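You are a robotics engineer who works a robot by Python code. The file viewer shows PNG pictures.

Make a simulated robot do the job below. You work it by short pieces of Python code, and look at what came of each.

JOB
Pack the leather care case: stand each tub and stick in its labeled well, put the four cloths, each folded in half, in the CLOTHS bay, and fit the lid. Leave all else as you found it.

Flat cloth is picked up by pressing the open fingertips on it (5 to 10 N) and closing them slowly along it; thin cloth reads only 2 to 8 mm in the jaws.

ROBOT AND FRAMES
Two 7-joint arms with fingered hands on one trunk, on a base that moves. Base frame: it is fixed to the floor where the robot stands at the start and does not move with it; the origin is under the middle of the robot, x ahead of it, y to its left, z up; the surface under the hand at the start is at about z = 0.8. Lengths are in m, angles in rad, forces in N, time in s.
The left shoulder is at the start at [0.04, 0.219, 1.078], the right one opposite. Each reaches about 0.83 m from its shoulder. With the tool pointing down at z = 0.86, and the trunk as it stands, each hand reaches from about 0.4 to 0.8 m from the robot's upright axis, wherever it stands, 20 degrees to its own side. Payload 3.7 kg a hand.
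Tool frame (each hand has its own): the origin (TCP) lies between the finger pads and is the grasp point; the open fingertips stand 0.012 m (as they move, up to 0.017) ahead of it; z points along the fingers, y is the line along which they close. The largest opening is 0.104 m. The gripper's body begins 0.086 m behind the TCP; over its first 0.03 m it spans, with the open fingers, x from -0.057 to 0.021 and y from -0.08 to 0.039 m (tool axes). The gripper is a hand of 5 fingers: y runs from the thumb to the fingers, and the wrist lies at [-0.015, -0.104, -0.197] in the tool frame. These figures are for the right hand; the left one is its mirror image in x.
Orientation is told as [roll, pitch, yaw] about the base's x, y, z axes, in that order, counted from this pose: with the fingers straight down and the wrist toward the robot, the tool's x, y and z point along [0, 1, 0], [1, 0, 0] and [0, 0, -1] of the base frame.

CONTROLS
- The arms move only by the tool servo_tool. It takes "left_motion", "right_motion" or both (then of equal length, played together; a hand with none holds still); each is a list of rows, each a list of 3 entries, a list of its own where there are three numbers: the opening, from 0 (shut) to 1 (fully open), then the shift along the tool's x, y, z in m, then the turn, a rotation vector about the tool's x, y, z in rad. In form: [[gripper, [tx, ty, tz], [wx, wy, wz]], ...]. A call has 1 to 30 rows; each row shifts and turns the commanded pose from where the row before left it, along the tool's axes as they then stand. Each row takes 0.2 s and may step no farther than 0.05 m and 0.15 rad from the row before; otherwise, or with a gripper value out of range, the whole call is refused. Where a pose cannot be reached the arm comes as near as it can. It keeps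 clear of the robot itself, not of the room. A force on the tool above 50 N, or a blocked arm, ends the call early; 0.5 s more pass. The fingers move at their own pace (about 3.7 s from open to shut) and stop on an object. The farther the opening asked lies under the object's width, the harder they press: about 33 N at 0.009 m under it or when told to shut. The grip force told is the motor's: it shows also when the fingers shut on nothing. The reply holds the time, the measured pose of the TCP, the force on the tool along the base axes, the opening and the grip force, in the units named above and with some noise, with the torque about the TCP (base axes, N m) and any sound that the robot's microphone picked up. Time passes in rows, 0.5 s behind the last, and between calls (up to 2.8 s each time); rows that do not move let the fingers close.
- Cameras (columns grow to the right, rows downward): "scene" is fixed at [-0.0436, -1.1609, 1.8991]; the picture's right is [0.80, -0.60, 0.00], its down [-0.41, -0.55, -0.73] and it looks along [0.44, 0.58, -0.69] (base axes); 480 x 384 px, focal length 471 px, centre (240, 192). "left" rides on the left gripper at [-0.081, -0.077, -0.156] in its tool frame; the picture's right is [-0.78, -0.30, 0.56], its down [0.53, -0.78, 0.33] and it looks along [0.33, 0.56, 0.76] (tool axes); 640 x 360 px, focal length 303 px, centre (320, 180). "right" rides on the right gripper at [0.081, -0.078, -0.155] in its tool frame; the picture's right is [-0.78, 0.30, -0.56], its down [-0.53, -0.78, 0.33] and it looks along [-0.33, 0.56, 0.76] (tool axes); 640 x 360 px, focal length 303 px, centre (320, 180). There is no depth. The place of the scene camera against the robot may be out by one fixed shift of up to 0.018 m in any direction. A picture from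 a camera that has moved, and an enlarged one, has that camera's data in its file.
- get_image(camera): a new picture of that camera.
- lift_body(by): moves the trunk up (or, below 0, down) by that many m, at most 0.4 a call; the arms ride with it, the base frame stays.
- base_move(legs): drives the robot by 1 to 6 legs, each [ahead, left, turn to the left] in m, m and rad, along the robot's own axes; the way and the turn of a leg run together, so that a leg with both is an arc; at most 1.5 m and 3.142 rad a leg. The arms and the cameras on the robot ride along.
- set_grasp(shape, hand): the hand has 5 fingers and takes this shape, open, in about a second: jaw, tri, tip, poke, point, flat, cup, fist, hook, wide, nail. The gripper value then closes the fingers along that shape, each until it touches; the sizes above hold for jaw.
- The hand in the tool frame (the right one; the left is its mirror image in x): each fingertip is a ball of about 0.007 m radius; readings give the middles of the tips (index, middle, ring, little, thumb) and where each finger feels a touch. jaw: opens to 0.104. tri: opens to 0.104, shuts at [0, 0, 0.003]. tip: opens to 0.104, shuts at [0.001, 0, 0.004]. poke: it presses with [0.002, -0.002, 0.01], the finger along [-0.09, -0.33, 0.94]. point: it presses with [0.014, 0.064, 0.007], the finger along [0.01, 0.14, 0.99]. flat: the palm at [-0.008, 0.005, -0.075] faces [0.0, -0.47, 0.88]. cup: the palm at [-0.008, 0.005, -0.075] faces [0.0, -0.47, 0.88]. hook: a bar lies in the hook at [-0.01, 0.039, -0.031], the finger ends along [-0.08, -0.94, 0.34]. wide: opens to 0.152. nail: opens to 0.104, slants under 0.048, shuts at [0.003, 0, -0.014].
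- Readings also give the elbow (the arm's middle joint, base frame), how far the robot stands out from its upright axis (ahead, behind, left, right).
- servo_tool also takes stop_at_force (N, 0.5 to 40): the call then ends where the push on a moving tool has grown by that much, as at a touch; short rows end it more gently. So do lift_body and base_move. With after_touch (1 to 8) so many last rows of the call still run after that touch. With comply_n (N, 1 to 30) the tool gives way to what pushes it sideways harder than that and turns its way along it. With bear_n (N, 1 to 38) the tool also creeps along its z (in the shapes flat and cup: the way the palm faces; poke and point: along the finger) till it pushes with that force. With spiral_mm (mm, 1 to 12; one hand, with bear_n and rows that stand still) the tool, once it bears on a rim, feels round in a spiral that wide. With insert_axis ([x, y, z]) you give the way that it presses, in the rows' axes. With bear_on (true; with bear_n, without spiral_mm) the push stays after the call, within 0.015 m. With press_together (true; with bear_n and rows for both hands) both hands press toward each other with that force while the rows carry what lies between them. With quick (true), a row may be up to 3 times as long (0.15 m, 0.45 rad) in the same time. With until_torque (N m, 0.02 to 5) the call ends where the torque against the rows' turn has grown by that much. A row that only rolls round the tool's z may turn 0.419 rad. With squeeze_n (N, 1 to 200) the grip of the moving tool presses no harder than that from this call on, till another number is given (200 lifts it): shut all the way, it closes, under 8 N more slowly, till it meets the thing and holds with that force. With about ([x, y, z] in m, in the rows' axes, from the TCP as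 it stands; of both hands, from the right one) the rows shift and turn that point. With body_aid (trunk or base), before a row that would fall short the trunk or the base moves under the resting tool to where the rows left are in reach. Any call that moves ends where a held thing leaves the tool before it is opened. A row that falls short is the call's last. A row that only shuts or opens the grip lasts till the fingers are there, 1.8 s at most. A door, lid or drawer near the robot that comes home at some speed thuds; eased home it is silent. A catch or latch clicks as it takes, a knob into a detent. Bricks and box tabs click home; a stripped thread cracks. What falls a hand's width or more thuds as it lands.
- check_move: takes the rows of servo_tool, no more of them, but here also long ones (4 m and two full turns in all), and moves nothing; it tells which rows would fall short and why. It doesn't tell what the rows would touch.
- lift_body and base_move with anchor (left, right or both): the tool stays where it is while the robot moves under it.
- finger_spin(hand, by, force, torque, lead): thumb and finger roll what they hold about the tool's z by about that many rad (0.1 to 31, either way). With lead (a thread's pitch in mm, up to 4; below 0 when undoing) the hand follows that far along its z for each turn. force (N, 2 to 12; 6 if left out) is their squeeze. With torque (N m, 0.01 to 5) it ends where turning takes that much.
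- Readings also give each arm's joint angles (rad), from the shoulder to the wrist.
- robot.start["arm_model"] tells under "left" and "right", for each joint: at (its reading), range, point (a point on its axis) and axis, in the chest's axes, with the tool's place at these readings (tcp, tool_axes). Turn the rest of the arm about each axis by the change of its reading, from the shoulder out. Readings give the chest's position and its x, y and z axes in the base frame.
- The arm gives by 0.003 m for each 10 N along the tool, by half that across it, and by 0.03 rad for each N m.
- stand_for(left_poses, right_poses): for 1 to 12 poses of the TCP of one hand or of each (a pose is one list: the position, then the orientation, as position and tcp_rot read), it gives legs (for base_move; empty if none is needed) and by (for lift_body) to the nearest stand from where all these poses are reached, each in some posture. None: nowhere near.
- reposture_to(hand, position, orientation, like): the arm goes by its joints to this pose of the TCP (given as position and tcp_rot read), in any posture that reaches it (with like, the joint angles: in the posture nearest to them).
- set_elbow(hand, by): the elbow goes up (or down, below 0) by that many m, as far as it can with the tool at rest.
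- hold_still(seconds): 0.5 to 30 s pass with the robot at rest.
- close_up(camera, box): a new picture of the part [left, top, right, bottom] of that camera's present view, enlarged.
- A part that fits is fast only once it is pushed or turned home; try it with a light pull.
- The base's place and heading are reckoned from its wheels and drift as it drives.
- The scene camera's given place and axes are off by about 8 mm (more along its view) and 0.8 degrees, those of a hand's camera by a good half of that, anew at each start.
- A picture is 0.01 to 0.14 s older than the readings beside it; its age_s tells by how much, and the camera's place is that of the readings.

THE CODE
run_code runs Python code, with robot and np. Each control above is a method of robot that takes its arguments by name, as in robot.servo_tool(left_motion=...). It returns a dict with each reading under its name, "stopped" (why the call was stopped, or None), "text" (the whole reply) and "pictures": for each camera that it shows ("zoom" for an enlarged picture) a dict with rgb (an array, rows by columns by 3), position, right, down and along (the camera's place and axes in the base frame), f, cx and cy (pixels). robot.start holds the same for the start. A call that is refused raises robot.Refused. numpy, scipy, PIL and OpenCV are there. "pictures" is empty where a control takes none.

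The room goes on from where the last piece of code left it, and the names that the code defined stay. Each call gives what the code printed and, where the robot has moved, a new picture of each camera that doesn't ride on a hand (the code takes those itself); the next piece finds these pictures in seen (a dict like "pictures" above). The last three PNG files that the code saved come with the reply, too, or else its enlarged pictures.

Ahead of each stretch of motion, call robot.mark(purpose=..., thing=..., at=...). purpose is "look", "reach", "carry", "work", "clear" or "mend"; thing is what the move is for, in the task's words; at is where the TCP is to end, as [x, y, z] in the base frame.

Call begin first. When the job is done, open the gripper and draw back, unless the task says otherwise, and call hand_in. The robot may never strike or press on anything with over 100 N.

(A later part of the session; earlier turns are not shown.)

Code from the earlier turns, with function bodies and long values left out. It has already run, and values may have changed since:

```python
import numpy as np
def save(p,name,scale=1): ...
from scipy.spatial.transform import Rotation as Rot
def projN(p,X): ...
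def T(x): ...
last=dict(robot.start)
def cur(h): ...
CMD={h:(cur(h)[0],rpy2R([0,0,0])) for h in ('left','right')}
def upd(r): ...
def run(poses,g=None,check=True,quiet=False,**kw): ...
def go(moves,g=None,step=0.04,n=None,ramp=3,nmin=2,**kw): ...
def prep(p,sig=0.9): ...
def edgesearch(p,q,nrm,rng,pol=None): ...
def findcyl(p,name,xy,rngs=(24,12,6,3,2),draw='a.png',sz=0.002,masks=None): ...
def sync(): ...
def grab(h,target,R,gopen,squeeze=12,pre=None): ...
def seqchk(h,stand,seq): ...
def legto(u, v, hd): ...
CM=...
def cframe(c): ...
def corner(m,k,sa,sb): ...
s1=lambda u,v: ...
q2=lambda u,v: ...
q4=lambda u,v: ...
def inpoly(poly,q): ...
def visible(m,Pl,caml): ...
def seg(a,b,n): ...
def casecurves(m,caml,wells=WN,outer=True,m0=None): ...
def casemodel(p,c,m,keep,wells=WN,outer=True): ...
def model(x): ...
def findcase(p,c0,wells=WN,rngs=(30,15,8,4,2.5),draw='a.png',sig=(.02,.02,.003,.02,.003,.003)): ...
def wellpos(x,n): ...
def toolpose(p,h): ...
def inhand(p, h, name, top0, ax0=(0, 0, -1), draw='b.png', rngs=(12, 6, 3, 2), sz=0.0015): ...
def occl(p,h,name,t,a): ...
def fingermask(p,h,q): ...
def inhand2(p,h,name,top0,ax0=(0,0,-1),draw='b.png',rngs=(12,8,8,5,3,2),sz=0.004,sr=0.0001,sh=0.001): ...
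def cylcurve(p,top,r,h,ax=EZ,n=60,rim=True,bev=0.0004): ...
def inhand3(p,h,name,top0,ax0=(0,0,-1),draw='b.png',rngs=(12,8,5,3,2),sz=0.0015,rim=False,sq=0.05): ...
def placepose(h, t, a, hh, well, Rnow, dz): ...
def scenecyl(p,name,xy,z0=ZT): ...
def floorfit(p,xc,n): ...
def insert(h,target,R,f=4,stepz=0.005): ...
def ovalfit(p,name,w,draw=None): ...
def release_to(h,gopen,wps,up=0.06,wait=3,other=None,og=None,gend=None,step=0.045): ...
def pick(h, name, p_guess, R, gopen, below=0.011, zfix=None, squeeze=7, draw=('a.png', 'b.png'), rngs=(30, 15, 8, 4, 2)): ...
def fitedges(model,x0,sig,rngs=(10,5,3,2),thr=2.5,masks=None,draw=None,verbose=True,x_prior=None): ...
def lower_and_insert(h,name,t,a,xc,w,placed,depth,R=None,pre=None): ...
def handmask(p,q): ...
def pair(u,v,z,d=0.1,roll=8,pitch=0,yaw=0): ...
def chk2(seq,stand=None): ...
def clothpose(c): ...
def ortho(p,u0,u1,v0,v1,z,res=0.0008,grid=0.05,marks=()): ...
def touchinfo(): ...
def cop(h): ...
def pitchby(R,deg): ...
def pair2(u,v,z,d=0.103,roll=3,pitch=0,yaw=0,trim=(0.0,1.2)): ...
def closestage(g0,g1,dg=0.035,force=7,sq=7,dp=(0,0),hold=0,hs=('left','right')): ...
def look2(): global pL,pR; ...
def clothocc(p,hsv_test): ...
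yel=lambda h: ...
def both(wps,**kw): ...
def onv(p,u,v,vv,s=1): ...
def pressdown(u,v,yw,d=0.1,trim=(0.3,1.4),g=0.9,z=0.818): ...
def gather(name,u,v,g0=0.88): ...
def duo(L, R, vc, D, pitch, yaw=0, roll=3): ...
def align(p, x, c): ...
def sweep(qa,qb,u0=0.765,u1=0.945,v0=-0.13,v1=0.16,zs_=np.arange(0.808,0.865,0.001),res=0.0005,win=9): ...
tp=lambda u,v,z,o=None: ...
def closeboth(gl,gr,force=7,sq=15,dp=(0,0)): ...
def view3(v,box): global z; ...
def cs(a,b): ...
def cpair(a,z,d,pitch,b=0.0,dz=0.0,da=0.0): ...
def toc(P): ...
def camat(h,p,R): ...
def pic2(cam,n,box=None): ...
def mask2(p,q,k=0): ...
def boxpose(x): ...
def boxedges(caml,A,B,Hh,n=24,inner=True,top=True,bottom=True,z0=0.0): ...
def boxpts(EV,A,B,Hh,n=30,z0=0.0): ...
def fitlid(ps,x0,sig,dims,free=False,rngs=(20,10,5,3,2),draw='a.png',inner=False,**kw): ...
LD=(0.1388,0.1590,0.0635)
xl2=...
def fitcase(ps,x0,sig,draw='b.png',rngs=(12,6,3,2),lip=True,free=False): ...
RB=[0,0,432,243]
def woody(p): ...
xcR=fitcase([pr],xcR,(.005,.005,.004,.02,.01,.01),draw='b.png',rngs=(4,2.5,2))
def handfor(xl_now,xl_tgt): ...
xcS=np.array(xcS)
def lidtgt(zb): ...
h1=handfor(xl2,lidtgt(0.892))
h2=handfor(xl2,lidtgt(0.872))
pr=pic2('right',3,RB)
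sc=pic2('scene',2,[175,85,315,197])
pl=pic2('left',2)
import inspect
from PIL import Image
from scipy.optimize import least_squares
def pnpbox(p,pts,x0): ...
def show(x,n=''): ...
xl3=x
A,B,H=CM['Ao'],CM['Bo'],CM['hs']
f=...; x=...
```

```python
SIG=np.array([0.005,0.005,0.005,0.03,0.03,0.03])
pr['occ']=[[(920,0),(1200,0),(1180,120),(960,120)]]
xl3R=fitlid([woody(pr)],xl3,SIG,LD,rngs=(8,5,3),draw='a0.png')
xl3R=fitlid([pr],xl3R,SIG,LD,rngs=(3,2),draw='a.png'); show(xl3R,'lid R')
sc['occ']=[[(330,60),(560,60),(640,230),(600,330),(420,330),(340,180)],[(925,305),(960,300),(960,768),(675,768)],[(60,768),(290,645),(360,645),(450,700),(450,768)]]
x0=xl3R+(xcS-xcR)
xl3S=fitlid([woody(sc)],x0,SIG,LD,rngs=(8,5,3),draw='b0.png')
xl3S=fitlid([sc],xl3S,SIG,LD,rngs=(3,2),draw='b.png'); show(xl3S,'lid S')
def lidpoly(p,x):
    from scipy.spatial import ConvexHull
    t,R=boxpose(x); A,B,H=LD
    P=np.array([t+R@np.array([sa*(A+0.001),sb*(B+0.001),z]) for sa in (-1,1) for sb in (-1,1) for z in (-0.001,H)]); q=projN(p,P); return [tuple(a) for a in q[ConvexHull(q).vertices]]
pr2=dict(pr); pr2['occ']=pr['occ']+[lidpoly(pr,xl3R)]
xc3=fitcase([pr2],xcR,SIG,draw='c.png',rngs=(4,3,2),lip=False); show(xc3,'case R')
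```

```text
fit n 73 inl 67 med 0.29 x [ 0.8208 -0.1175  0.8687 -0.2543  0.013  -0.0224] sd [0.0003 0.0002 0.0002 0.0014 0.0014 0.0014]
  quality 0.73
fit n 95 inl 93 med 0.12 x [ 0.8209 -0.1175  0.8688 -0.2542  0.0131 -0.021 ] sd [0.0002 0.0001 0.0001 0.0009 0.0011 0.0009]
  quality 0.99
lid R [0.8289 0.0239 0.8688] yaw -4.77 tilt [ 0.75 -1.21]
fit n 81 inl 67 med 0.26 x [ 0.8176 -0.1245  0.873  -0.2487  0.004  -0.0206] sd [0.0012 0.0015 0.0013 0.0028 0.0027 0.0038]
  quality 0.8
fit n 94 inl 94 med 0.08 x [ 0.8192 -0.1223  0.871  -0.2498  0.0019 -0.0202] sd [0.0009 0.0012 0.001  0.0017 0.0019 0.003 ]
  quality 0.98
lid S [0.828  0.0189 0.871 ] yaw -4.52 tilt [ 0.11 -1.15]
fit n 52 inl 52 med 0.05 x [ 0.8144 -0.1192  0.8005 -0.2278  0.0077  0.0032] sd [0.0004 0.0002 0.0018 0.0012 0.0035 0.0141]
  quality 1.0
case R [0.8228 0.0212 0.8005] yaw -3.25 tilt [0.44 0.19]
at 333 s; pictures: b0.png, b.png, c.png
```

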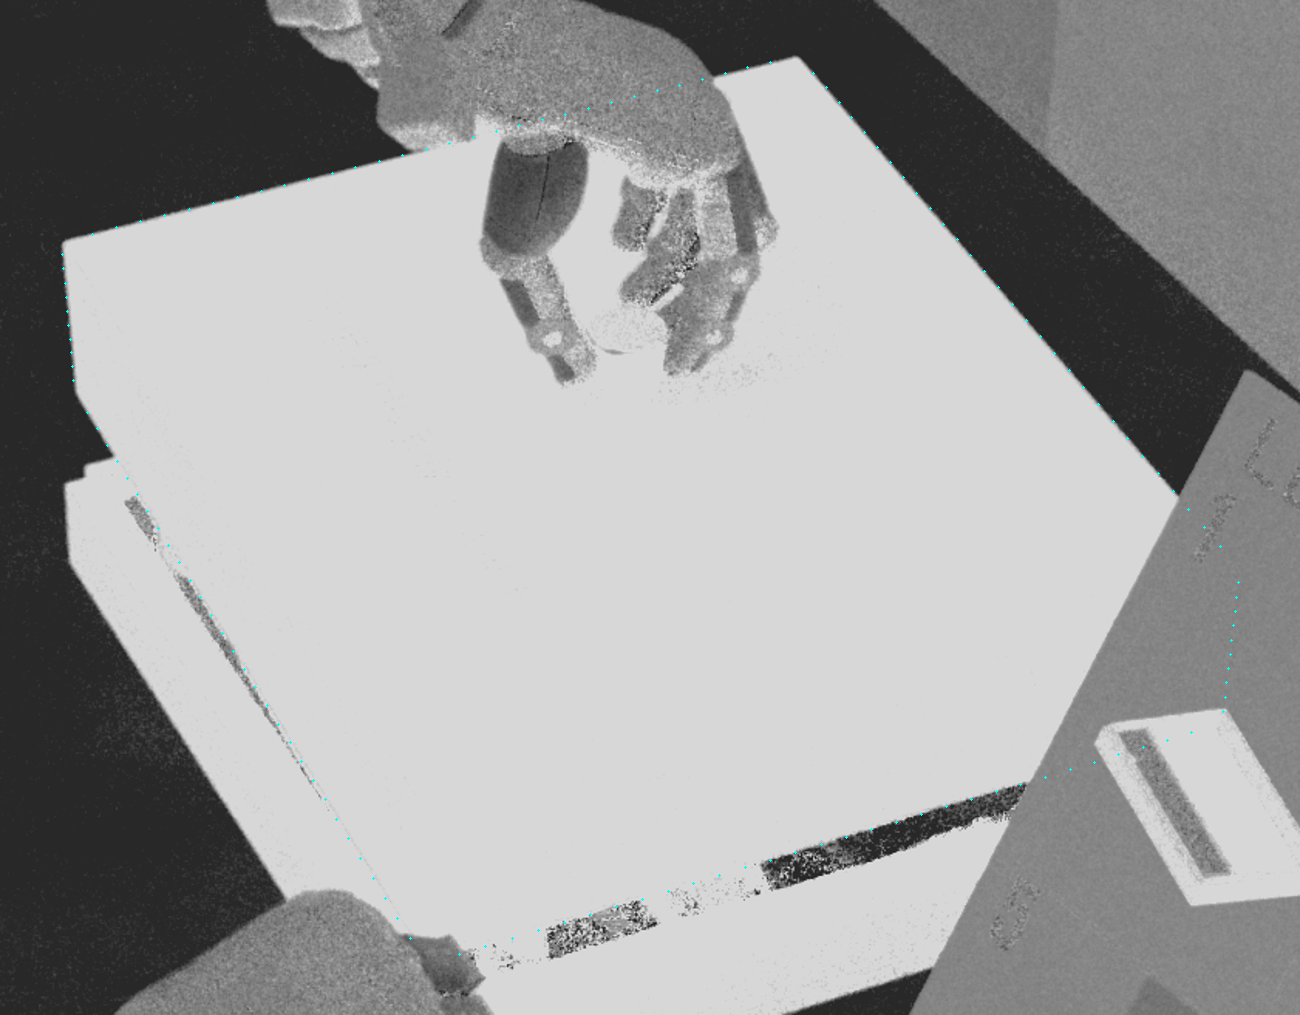

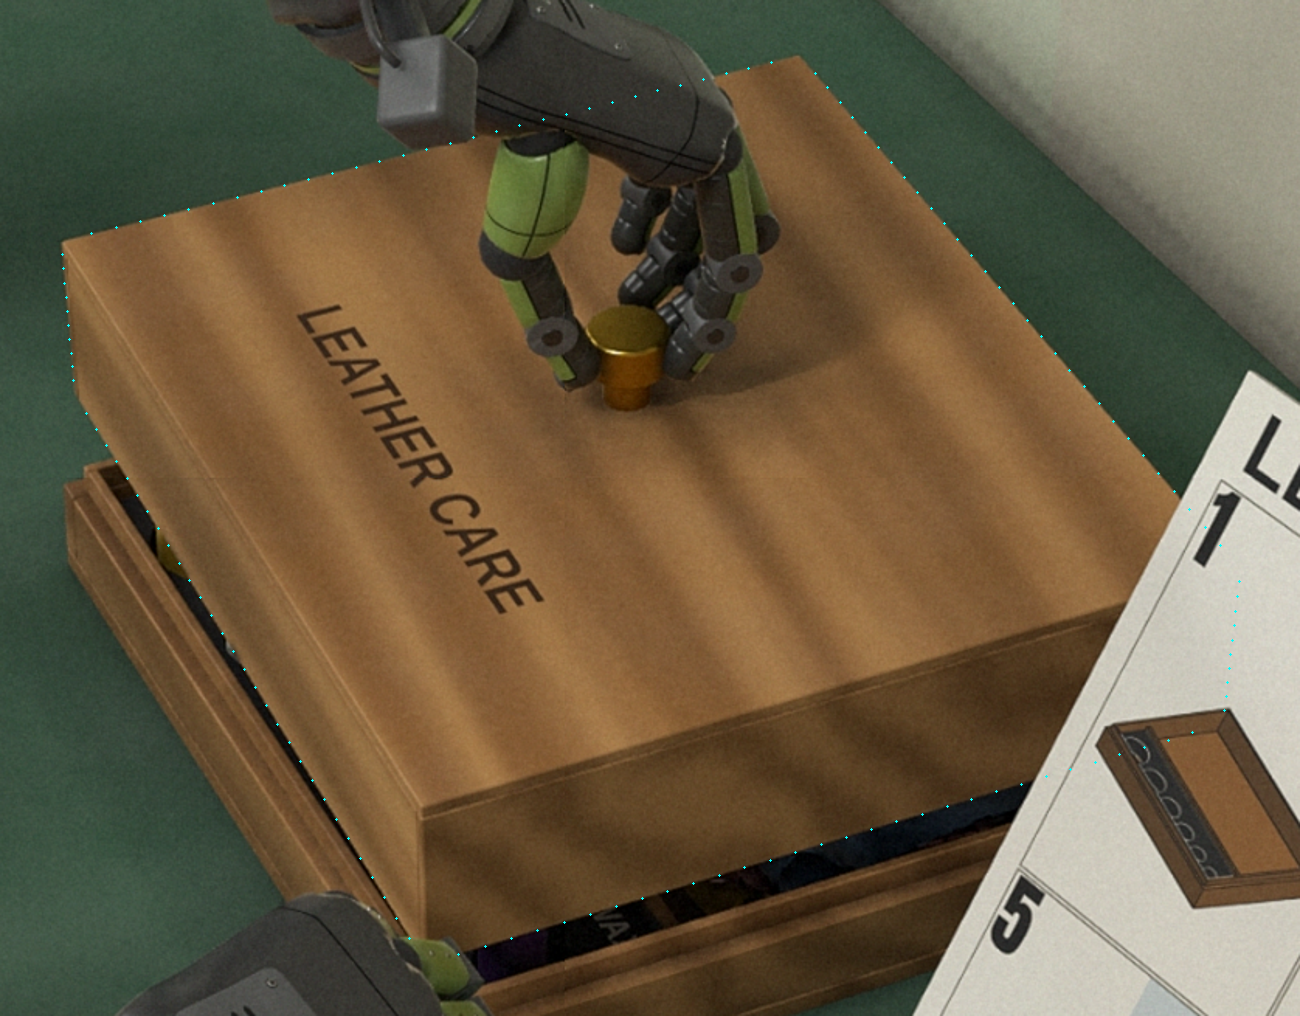

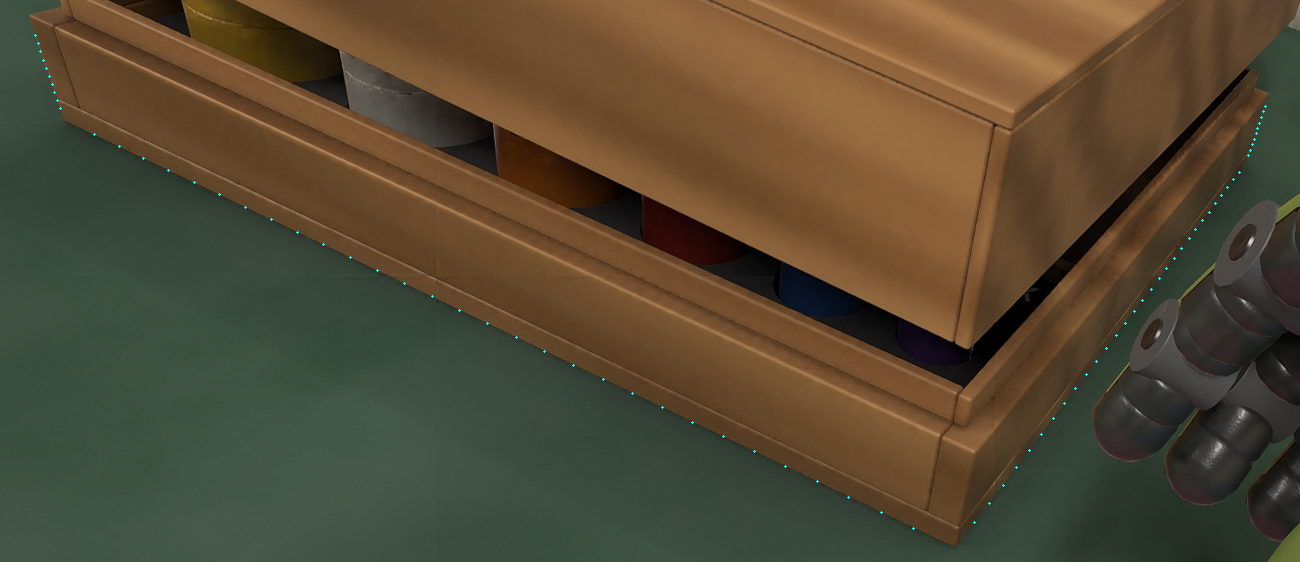

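```python
def rel(xl,xc):
    tl,Rl=boxpose(xl); tc,Rc=boxpose(xc)
    return Rc.T@(tl-tc), Rot.from_matrix(Rc.T@Rl).as_rotvec()
def fromrel(d,w):
    tc,Rc=boxpose(xcS); t=tc+Rc@d; R=Rc@Rot.from_rotvec(w).as_matrix()
    s=least_squares(lambda x:Rot.from_matrix(boxpose(np.r_[t,x])[1].T@R).as_rotvec(),[xcS[3],0,0]); return np.r_[t,s.x]
dR,wR=rel(xl3R,xcR); dS,wS=rel(xl3S,xcS)
print('R',np.round(dR*1000,1),np.round(np.degrees(wR),2)); print('S',np.round(dS*1000,1),np.round(np.degrees(wS),2))
xl3=fromrel(0.65*dR+0.35*dS,0.65*wR+0.35*wS); show(xl3)
p,R=handfor(xl3,lidtgt(0.852)); p0,R0_=cur('left')
print(T(p0),T(p),np.degrees(Rot.from_matrix(R@R0_.T).as_rotvec()))
print('CMD',T(CMD['left'][0]),np.degrees(Rot.from_matrix(CMD['left'][1]@R0_.T).as_rotvec()))
print(last['text'])
```

```text
R [ 5.6  3.7 67.9] [ 0.59 -1.14 -1.52]
S [ 4.8  2.2 69. ] [ 0.38 -1.1  -1.42]
 [0.8287 0.0198 0.8703] yaw -4.58 tilt [ 0.24 -1.21]
[0.8214 0.0148 0.955 ] [0.8177 0.0125 0.9368] [-0.2515  1.2095  1.486 ]
CMD [0.8205 0.0157 0.9574] [-0.357   0.1241 -0.0217]
clock: 0.0
left_position: [0.5107, 0.161, 0.994]
left_tcp_rot: [0.004, 0.002, -0.007]
left_force: [0.0, 0.0, 0.0]
left_torque: [0.0, 0.0, 0.0]
left_width: 0.1037
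left_finger_force: 0.1
left_shape: jaw
left_fingertips: [[-0.006, 0.0577, 0.0027], [0.0114, 0.0586, 0.0034], [0.0274, 0.0611, -0.0001], [0.0425, 0.0569, -0.019], [-0.0001, -0.0584, 0.0023]]
left_joint angles: [1.48, 0.717, -1.059, 1.915, 1.059, -1.717, 1.009]
left_elbow: [0.29, 0.4148, 1.0651]
right_position: [0.5004, -0.2673, 1.0354]
right_tcp_rot: [0.003, 0.001, 0.007]
right_force: [0.0, 0.0, 0.0]
right_torque: [0.0, 0.0, 0.0]
right_width: 0.1037
right_finger_force: 0.2
right_shape: jaw
right_fingertips: [[0.0054, 0.0584, 0.0035], [-0.0105, 0.0589, 0.0036], [-0.0283, 0.0586, 0.0], [-0.0435, 0.0573, -0.0188], [0.0002, -0.0588, 0.0024]]
right_joint angles: [1.398, 0.915, -0.787, 1.881, -1.991, 1.772, -2.414]
right_elbow: [0.2441, -0.462, 1.056]
trunk travel left (down, up): [-0.315, 0.157]
robot x, y, heading: [-0.0007, -0.003, 0.0]
stands out: [0.59, 0.39, 0.49, 0.54]
chest position: [0.002, -0.0006, 1.0772]
chest axes: [[1.0, 0.0, -0.002], [0.0, 1.0, 0.0004], [0.002, -0.0004, 1.0]]
at 333 s; pictures: none, as the robot has not moved
```

```python
sync()
p,R=handfor(xl3,lidtgt(0.8515))
robot.mark(purpose='carry',thing='lid',at=[float(a) for a in p])
r=go({'left':[(p,R)]},step=0.006,n=5,stop_at_force=4)
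def meas(x0,n=3):
    global pr,sc
    pr=pic2('right',3,RB); sc=pic2('scene',2,[175,85,315,197])
    pr['occ']=[[(900,0),(1220,0),(1200,220),(940,220)]]
    sc['occ']=[[(330,60),(560,60),(640,250),(600,360),(420,360),(340,210)],[(925,305),(960,300),(960,768),(675,768)],[(60,768),(290,645),(360,645),(450,700),(450,768)]]
    d,w=rel(x0,xcS); tc,Rc=boxpose(xcR); xr=np.r_[tc+Rc@d,x0[3:]+(xcR-xcS)[3:]]
    xr=fitlid([woody(pr)],xr,SIG,LD,rngs=(14,8,5,3),draw=None)
    xr=fitlid([pr],xr,SIG,LD,rngs=(3,2),draw='a.png')
    d,w=rel(xr,xcR); xs=fromrel(d,w)
    xs=fitlid([sc],xs,SIG,LD,rngs=(4,3,2),draw='b.png')
    dR,wR=rel(xr,xcR); dS,wS=rel(xs,xcS)
    print('R',np.round(dR*1000,1),np.round(np.degrees(wR),2)); print('S',np.round(dS*1000,1),np.round(np.degrees(wS),2))
    return xr,xs,fromrel(0.65*dR+0.35*dS,0.65*wR+0.35*wS)
xr4,xs4,xl4=meas(lidtgt(0.8515))
Image.fromarray(pr['rgb']).save('pr.png')
```

```text
left T [0.8175 0.0125 0.9365] err [-0.2  0.1  0.2] [ 0.004 -0.002 -0.004] F [0.5, 0.1, -4.2] w 0.0231 ff 25.3 elb [0.531  0.2693 1.0808] q [1.557, 0.131, -1.344, 1.1, 0.986, -1.304, 0.798]
t 334.9 stopped None base [0.1755, -0.0029, -0.174] chest z 1.0807
fit n 83 inl 80 med 0.18 x [ 0.8148 -0.1196  0.8507 -0.2267  0.01    0.002 ] sd [0.0002 0.0002 0.0001 0.0016 0.0008 0.0014]
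  quality 0.65
fit n 96 inl 94 med 0.12 x [ 0.8149 -0.1194  0.8505 -0.2275  0.0102  0.0008] sd [0.0002 0.0001 0.0001 0.0013 0.0008 0.0014]
  quality 0.77
fit n 89 inl 85 med 0.11 x [ 0.814  -0.124   0.8524 -0.2288 -0.0022 -0.0032] sd [0.0011 0.0014 0.0012 0.0021 0.0022 0.0034]
  quality 1.0
R [ 0.3  0.3 49.7] [0.13 0.04 0.  ]
S [ 0.1 -0.6 50.4] [-0.08 -0.21 -0.22]
at 335 s; pictures: scene, a.png, b.png, pr.png
```

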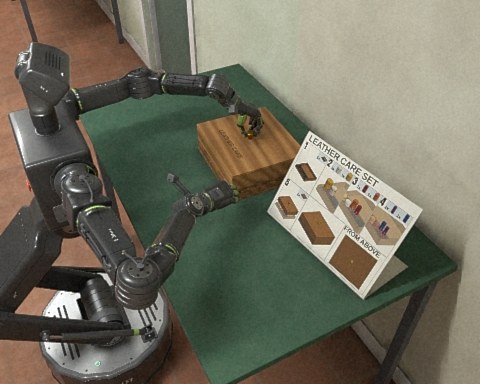

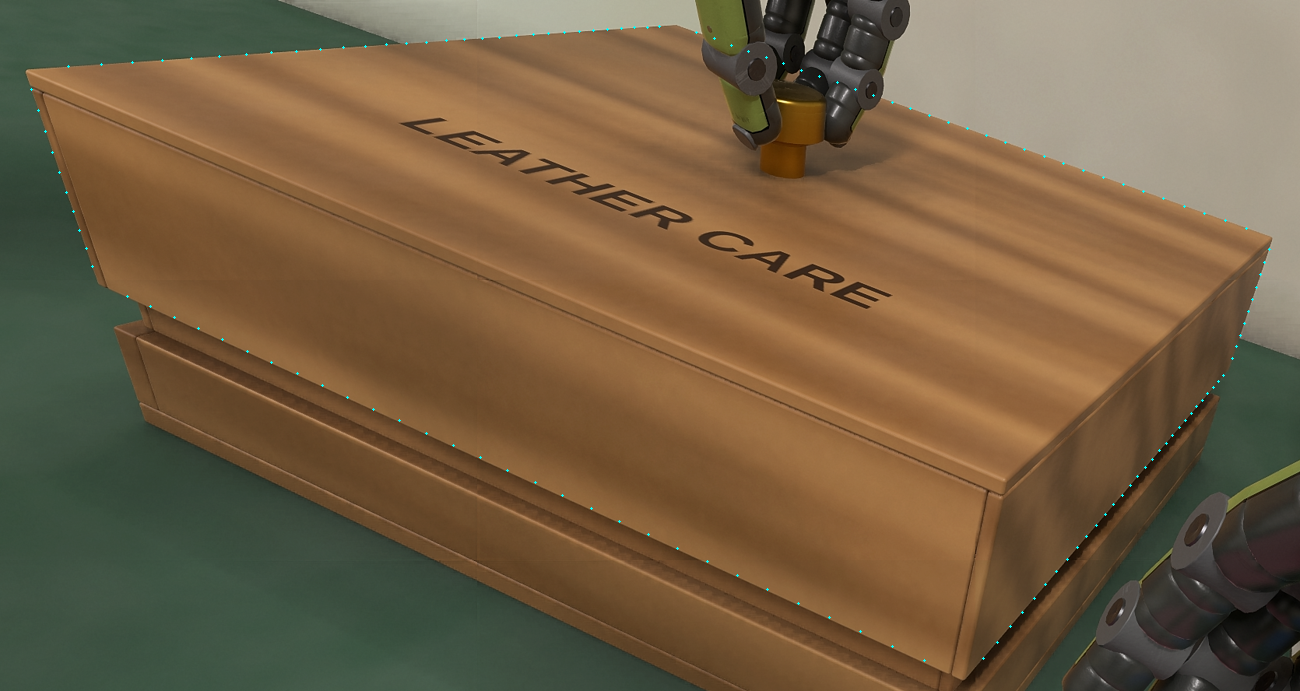

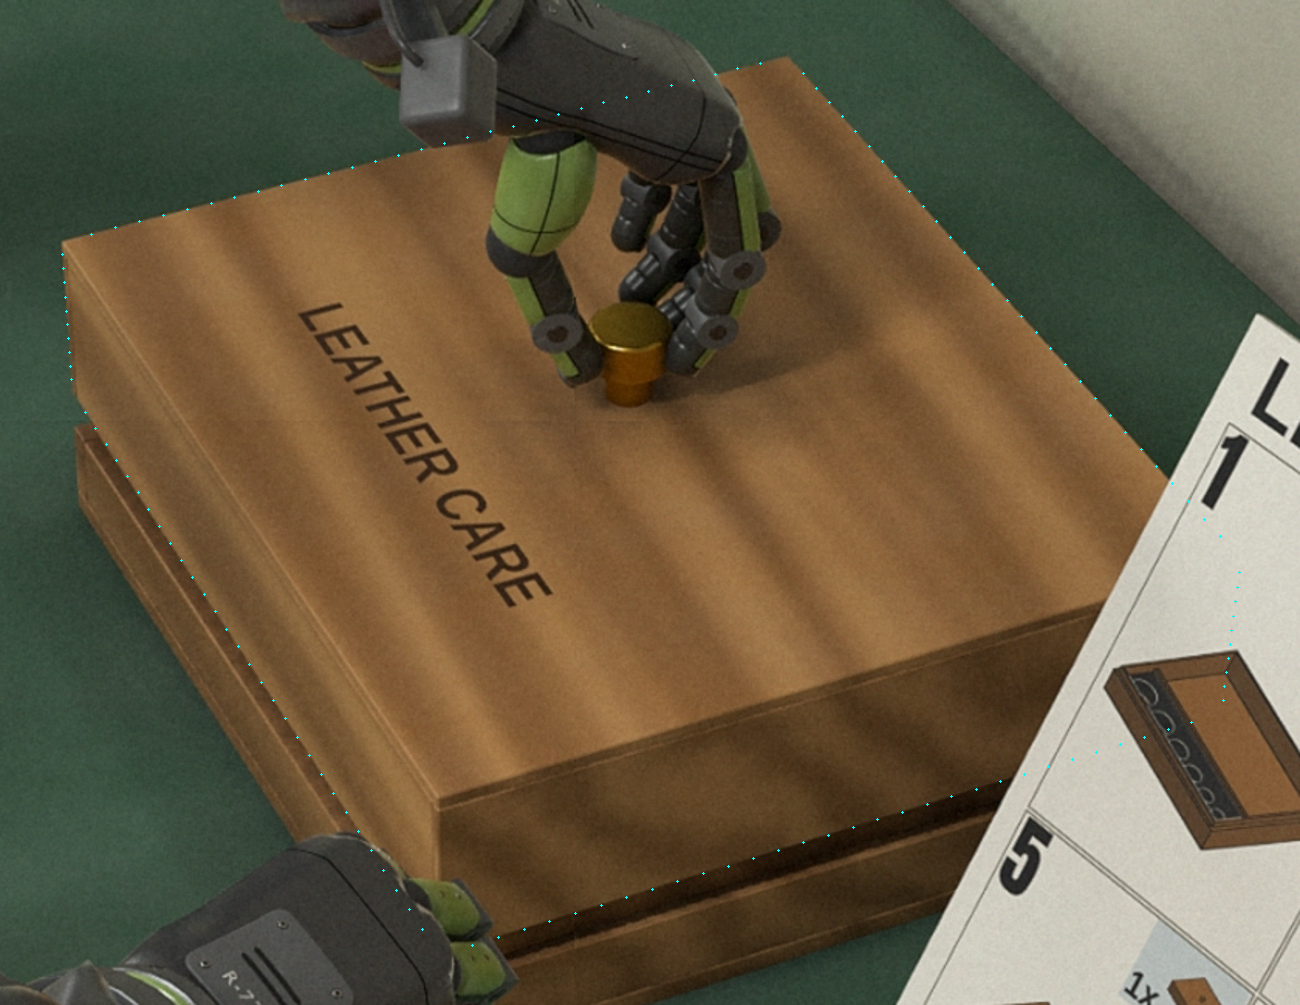

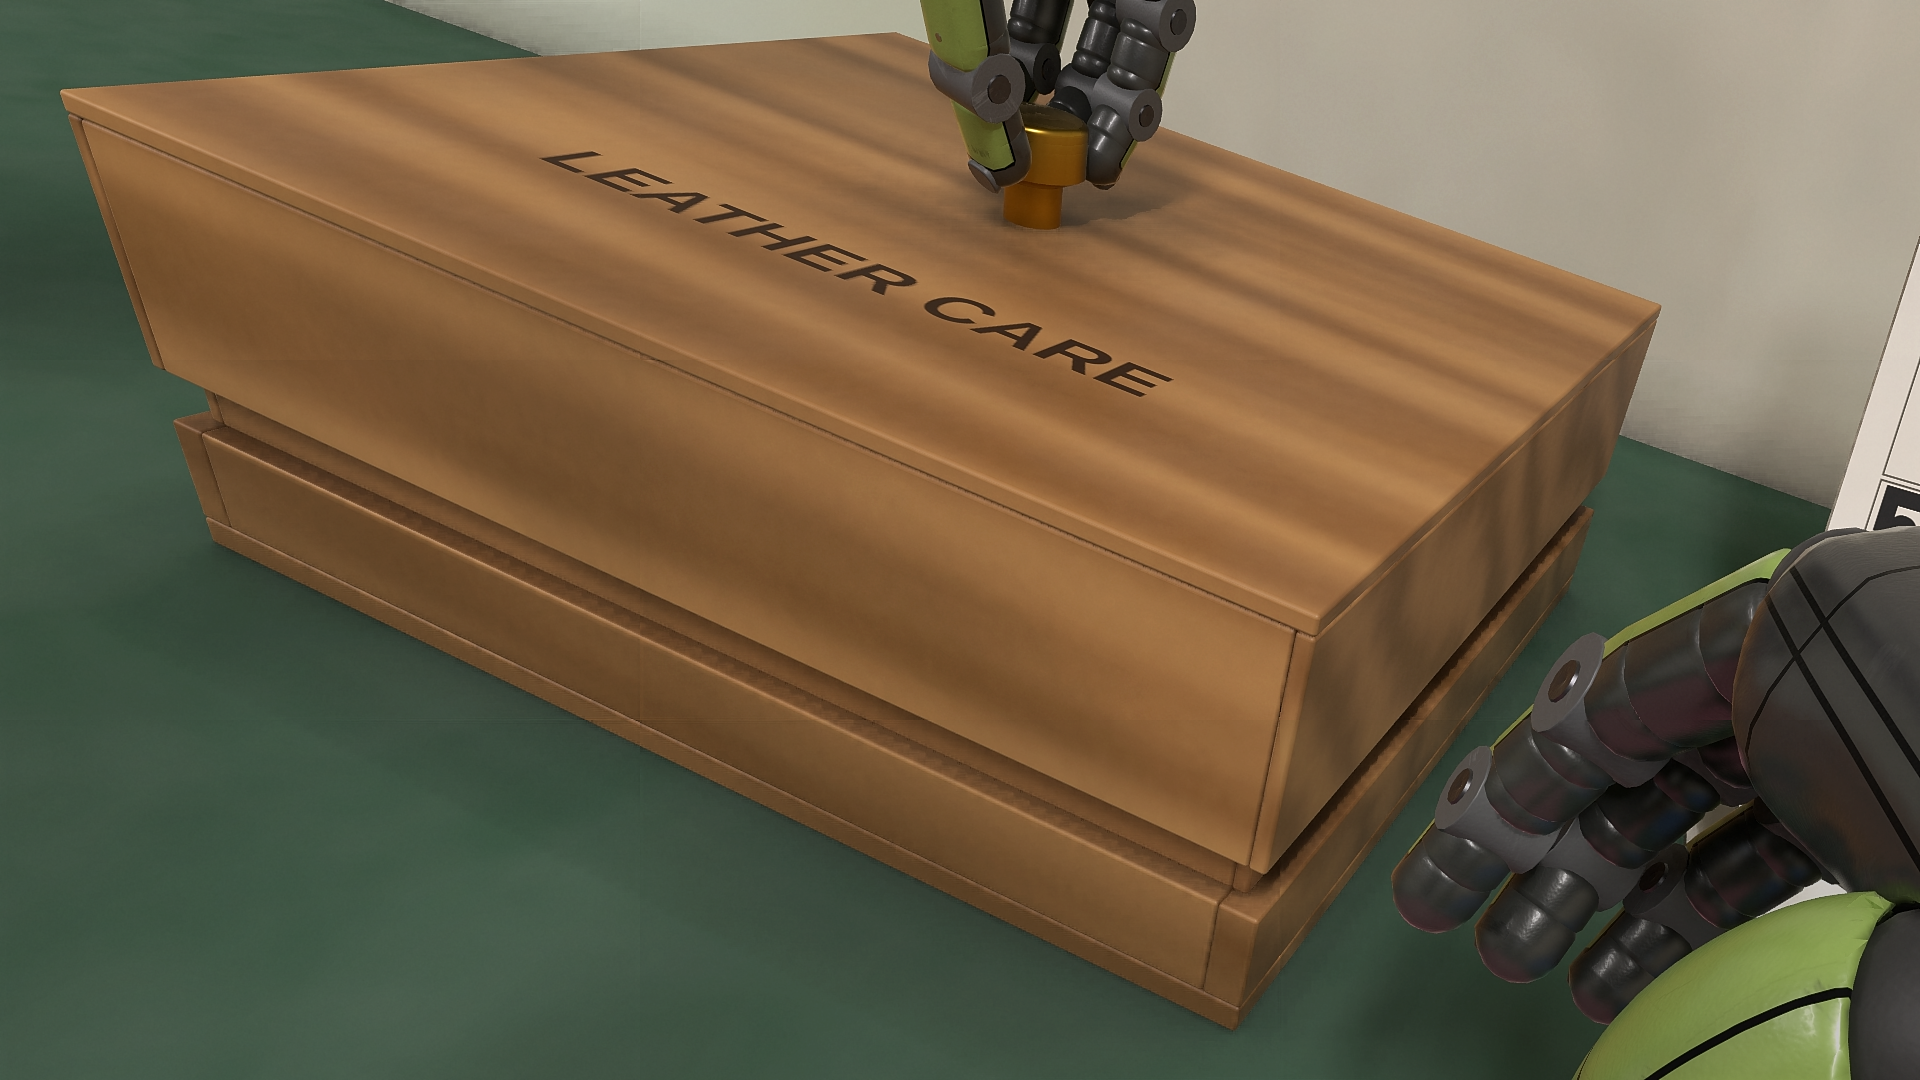

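```python
sync(); p0,R0_=cur('left'); zstart=p0[2]
tg=p0+np.array([-0.0002,0,-0.0205])
robot.mark(purpose='carry',thing='lid',at=[float(a) for a in tg])
r=insert('left',tg,R0_,f=8,stepz=0.002)
print(r['text'])
print('down',(zstart-cur('left')[0][2])*1000)
xr5,xs5,xl5=meas(lidtgt(0.8518-(zstart-cur('left')[0][2])))
Image.fromarray(pr['rgb']).save('pr.png')
```

```text
left T [0.8175 0.0121 0.9222] err [0. 0. 0.] [0. 0. 0.] F [1.0, -0.1, -1.5] w 0.0235 ff 25.1 elb [0.5309 0.2692 1.073 ] q [1.529, 0.133, -1.349, 1.105, 0.965, -1.286, 0.806]
t 337.7 stopped stopped in row 11 (left hand): the force on the tool changed by as much as was asked; the commanded pose now lies on the row's line, as far along as the tool got base [0.1755, -0.0029, -0.174] chest z 1.0807
clock: 337.7
left_position: [0.8076, -0.1272, 0.9222]
left_tcp_rot: [0.012, -0.005, -0.346]
left_force: [1.0, -0.1, -1.5]
left_torque: [-0.03, 0.03, -0.01]
left_width: 0.0235
left_finger_force: 25.1
left_shape: jaw
left_fingertips: [[-0.0068, 0.0189, 0.004], [0.011, 0.0209, 0.0028], [0.0269, 0.016, 0.0004], [0.0425, 0.018, -0.0109], [-0.0009, -0.0134, 0.0019]]
left_touch: [[-0.0036, 0.0166, 0.0043], [0.0093, 0.0179, 0.0025], -, -, [0.001, -0.0086, 0.0017]]
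left_joint angles: [1.529, 0.133, -1.349, 1.105, 0.965, -1.286, 0.806]
left_elbow: [0.569, 0.1749, 1.073]
right_position: [0.561, -0.2808, 0.8996]
right_tcp_rot: [0.489, -0.349, -0.084]
right_force: [0.3, -0.3, 0.1]
right_torque: [0.03, 0.04, 0.05]
right_width: 0.0337
right_finger_force: 0.0
right_shape: jaw
right_fingertips: [[0.0058, 0.0251, 0.0043], [-0.0109, 0.0248, 0.0044], [-0.0272, 0.0236, -0.0004], [-0.043, 0.0258, -0.012], [0.0002, -0.0245, 0.0033]]
right_joint angles: [1.361, 1.506, -1.602, 2.365, -2.519, 0.456, -1.751]
right_elbow: [0.1621, -0.5421, 1.072]
left joints allow a turn about the tool's z of: [1.047, -1.047]
trunk travel left (down, up): [-0.319, 0.153]
robot x, y, heading: [0.1755, -0.0029, -0.174]
stands out: [0.71, 0.39, 0.31, 0.6]
chest position: [0.1781, -0.0039, 1.0807]
chest axes: [[0.9851, -0.1718, -0.002], [0.1718, 0.9851, 0.0017], [0.0016, -0.002, 1.0]]
stopped in row 11 (left hand): the force on the tool changed by as much as was asked; the commanded pose now lies on the row's line, as far along as the tool got
down 14.29999999999998
fit n 72 inl 65 med 0.19 x [ 0.8147 -0.1199  0.837  -0.231   0.0082  0.0059] sd [0.0002 0.0013 0.0003 0.0115 0.0024 0.0036]
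  quality 0.59
fit n 94 inl 93 med 0.19 x [ 0.8148 -0.1197  0.8368 -0.2325  0.0083  0.0037] sd [0.0002 0.0001 0.0001 0.0012 0.0008 0.0011]
  quality 0.77
fit n 67 inl 60 med 0.12 x [ 0.8146 -0.1236  0.8378 -0.2302 -0.0007 -0.0002] sd [0.0017 0.002  0.0018 0.0039 0.0032 0.005 ]
  quality 0.73
R [ 0.3 -0.1 35.9] [-0.01  0.17 -0.28]
S [ 0.6 -0.1 35.8] [-0.04 -0.02 -0.3 ]
at 338 s; pictures: scene, a.png, b.png, pr.png
```

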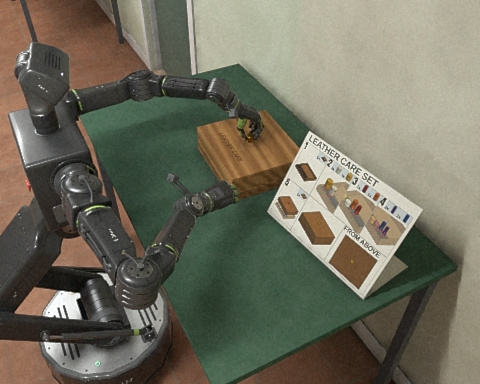

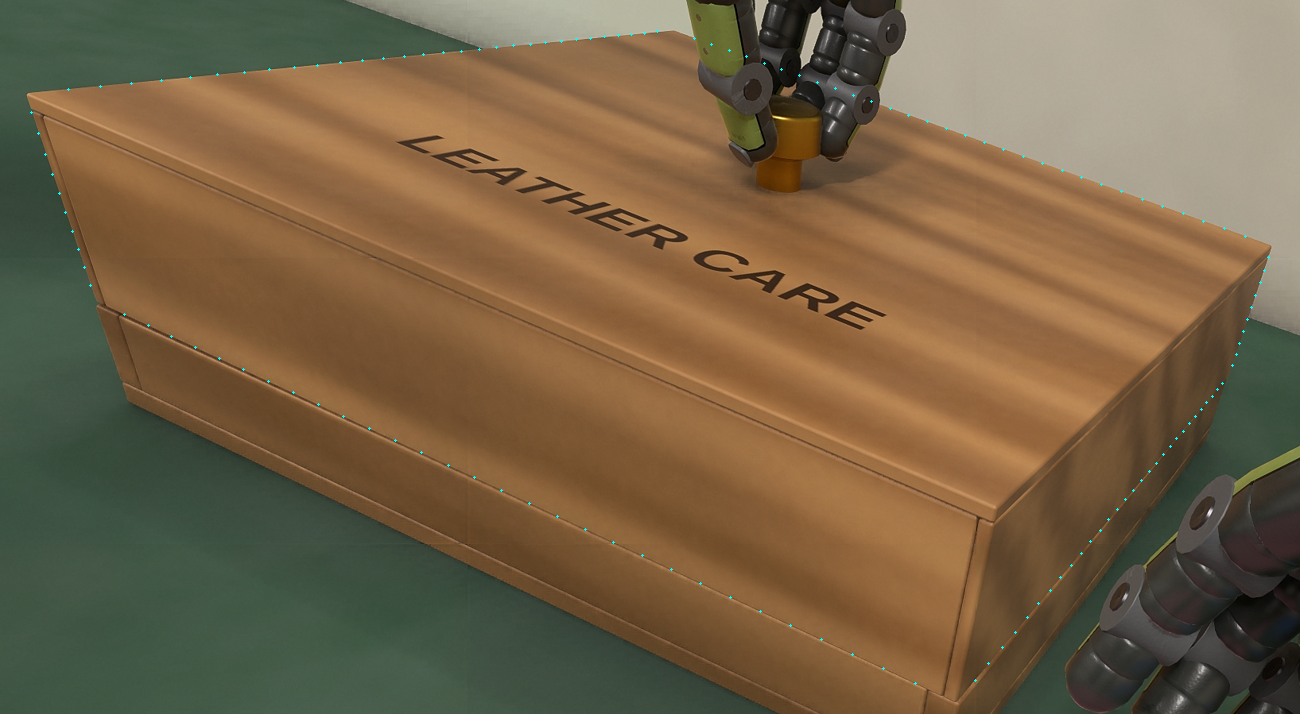

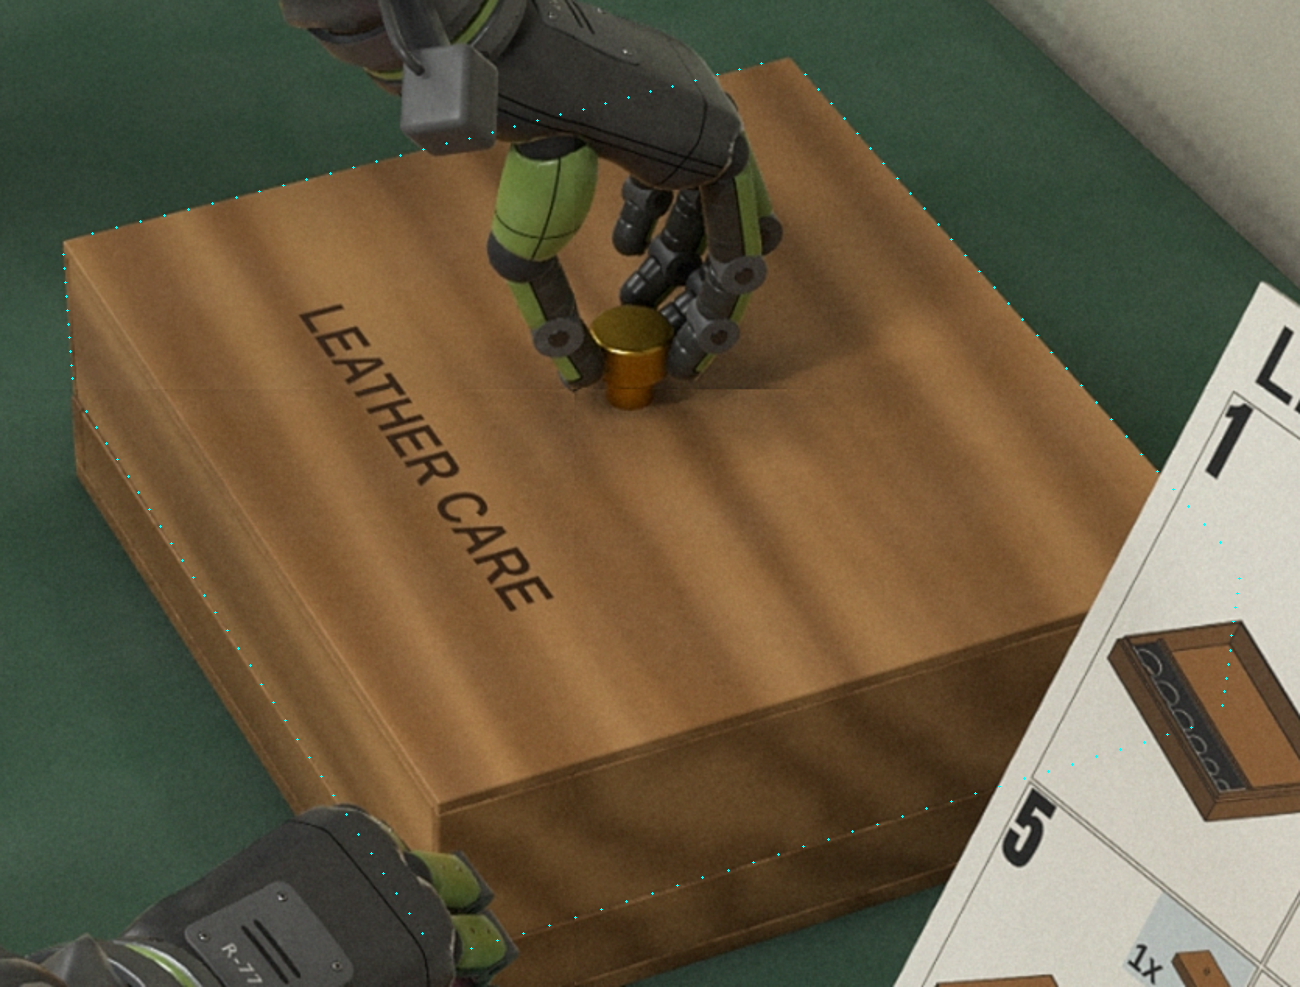

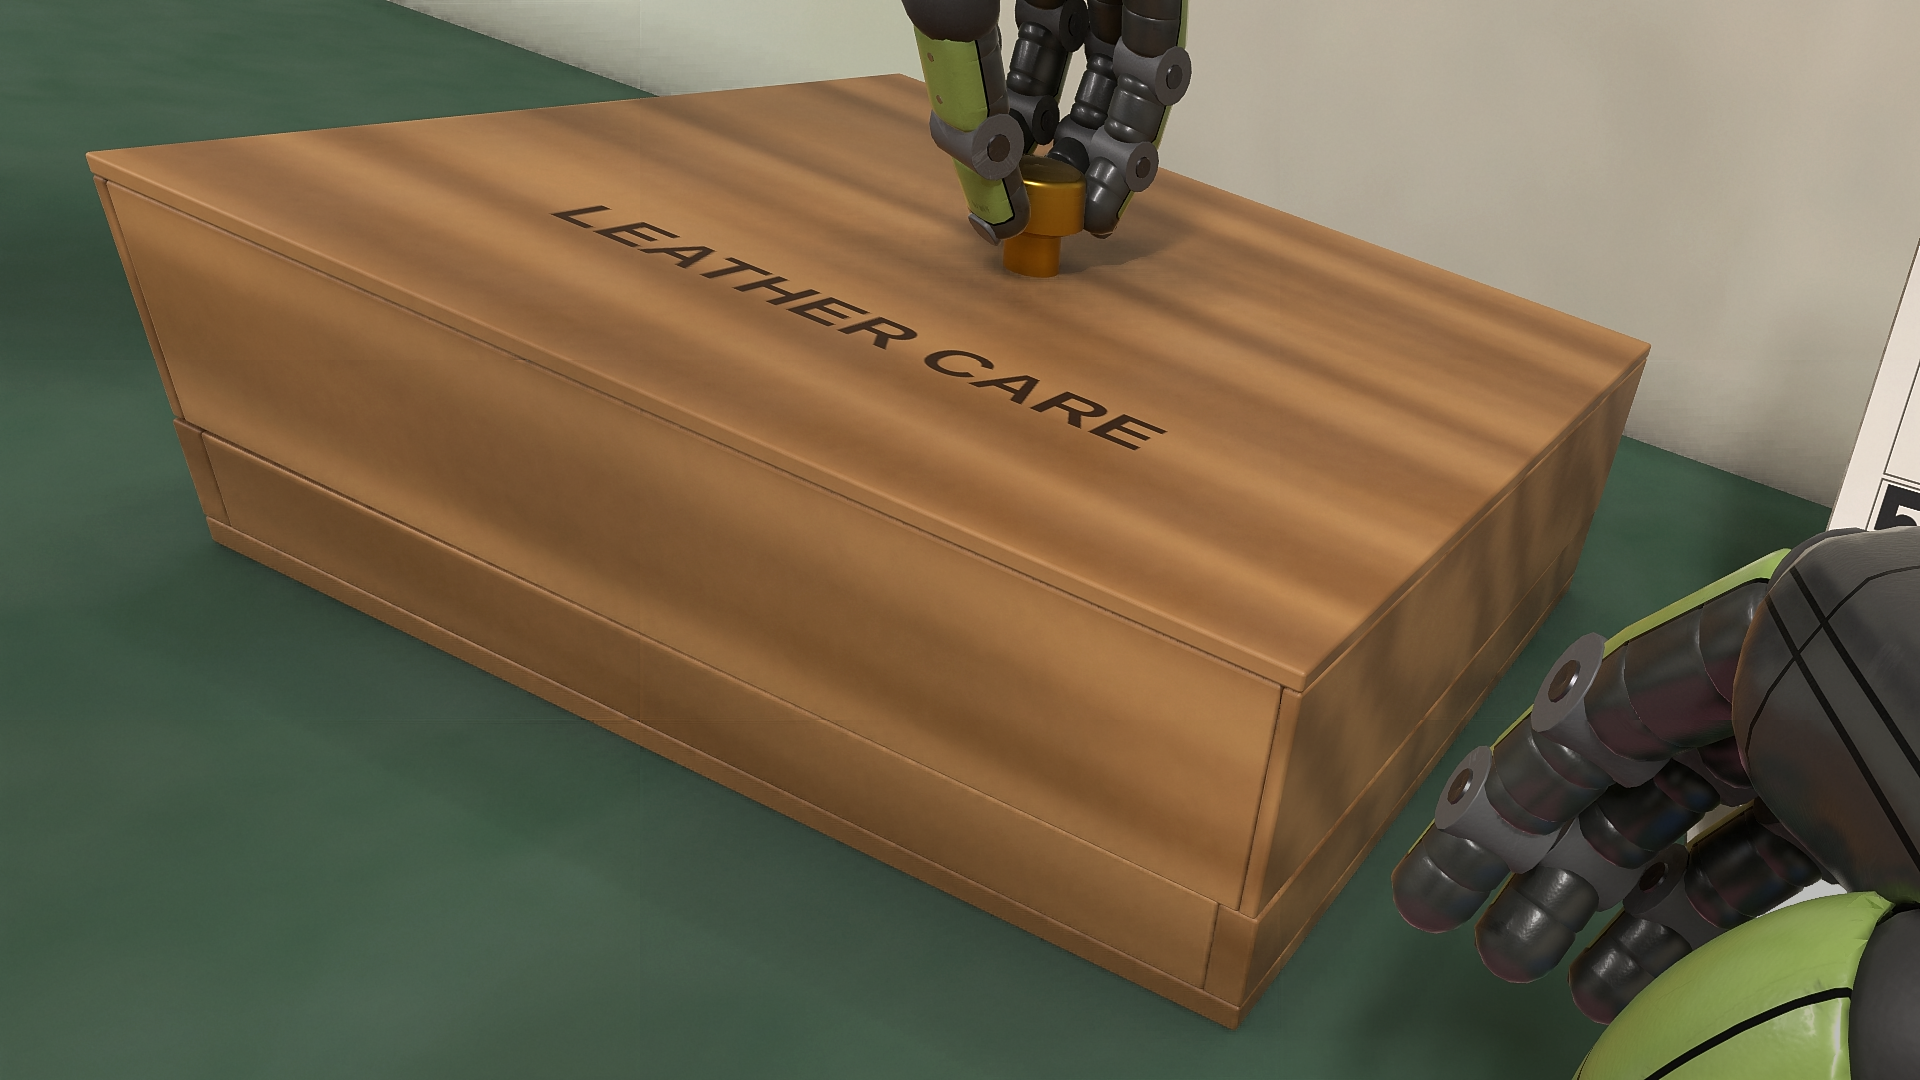

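```python
def zs(boxes,name):
    ims=[robot.close_up(camera='right',box=b)['pictures']['zoom']['rgb'] for b in boxes]
    Image.fromarray(np.vstack([np.hstack(ims[:2]),np.hstack(ims[2:4])])).save(name)
    return ims
k=432/1920
def bx(cx,cy,w=64): return [cx*k-w/2,cy*k-w*9/32,cx*k+w/2,cy*k+w*9/32]
BX=[bx(220,440),bx(1250,920),bx(1570,530),bx(700,660)]
ims0=zs(BX,'seam.png')
```

```text
at 338 s; pictures: seam.png
```

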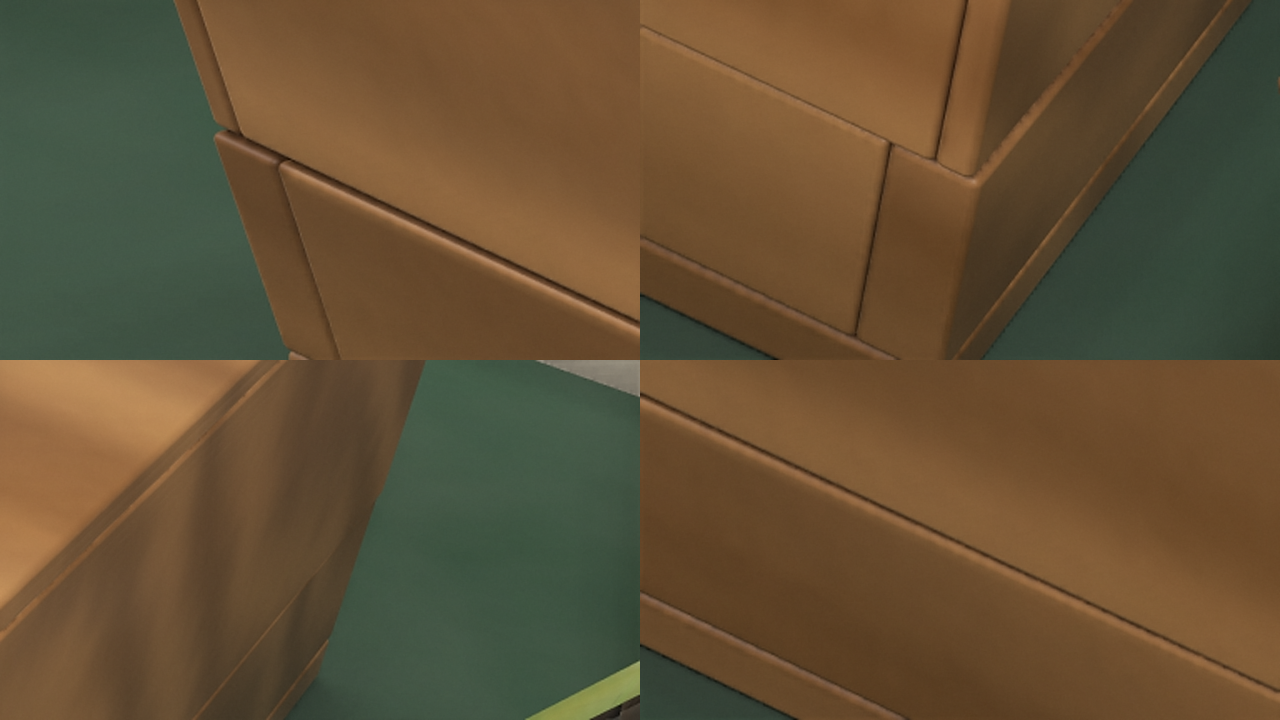

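```python
sync(); p0,R0_=cur('left'); zseat0=p0[2]
robot.mark(purpose='work',thing='lid',at=[float(p0[0]),float(p0[1]),float(p0[2]-0.002)])
r=upd(robot.servo_tool(left_motion=[[0.0,[0,0,0],[0,0,0]]]*8,bear_n=35,squeeze_n=33))
print(r['text']); sync()
print('down',(zseat0-cur('left')[0][2])*1000)
ims1=zs(BX,'seam.png')
xr6,xs6,xl6=meas(lidtgt(0.837))
Image.fromarray(pr['rgb']).save('pr.png')
ims1=zs(BX,'seam.png')
```

```text
clock: 339.8
left_position: [0.8061, -0.1338, 0.9088]
left_tcp_rot: [-0.002, -0.039, -0.353]
left_force: [0.8, -7.5, 25.4]
left_mean force: [-0.72, -3.54, 16.93]
left_torque: [-0.17, -0.23, -0.18]
left_width: 0.0163
left_finger_force: 32.4
left_shape: jaw
left_fingertips: [[-0.0077, 0.0078, 0.0007], [0.012, 0.0172, 0.0011], [0.0281, 0.0134, 0.0017], [0.0415, 0.0145, -0.0125], [-0.0057, 0.0001, -0.0029]]
left_touch: [-, [0.0102, 0.0141, 0.0035], [0.0234, 0.0117, -0.0051], -, -]
left_joint angles: [1.491, 0.14, -1.351, 1.126, 0.92, -1.239, 0.834]
left_elbow: [0.5691, 0.177, 1.0601]
right_position: [0.5585, -0.2806, 0.9011]
right_tcp_rot: [0.488, -0.353, -0.084]
right_force: [0.3, -0.2, -0.3]
right_mean force: [0.3, -0.17, -0.2]
right_torque: [0.05, -0.01, 0.03]
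right_width: 0.0337
right_finger_force: 0.1
right_shape: jaw
right_fingertips: [[0.0058, 0.0251, 0.0043], [-0.0109, 0.0248, 0.0044], [-0.0272, 0.0236, -0.0004], [-0.043, 0.0258, -0.012], [0.0002, -0.0245, 0.0033]]
right_joint angles: [1.361, 1.503, -1.602, 2.363, -2.52, 0.457, -1.747]
right_elbow: [0.163, -0.542, 1.0719]
left joints allow a turn about the tool's z of: [1.222, -1.047]
trunk travel left (down, up): [-0.319, 0.153]
robot x, y, heading: [0.1755, -0.0029, -0.174]
stands out: [0.7, 0.39, 0.32, 0.6]
chest position: [0.1742, -0.0045, 1.081]
chest axes: [[0.9851, -0.172, 0.0015], [0.1719, 0.9851, 0.0029], [-0.0019, -0.0026, 1.0]]
down 13.399999999999967
fit n 65 inl 64 med 0.11 x [ 0.816  -0.117   0.8368 -0.2281  0.0079  0.0051] sd [0.0002 0.0013 0.0003 0.0117 0.0024 0.0036]
  quality 0.55
fit n 111 inl 99 med 0.16 x [ 0.8158 -0.1171  0.8367 -0.2268  0.0083  0.0042] sd [0.0003 0.0001 0.0002 0.001  0.0008 0.001 ]
  quality 0.88
fit n 74 inl 74 med 0.12 x [ 0.8165 -0.1206  0.837  -0.2216  0.0018  0.0022] sd [0.0014 0.0018 0.0016 0.0029 0.0029 0.0047]
  quality 0.82
R [ 0.7  2.7 35.8] [-0.02  0.2   0.04]
S [ 1.8  3.3 35. ] [0.08 0.15 0.19]
at 340 s; pictures: scene, b.png, pr.png, seam.png
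```

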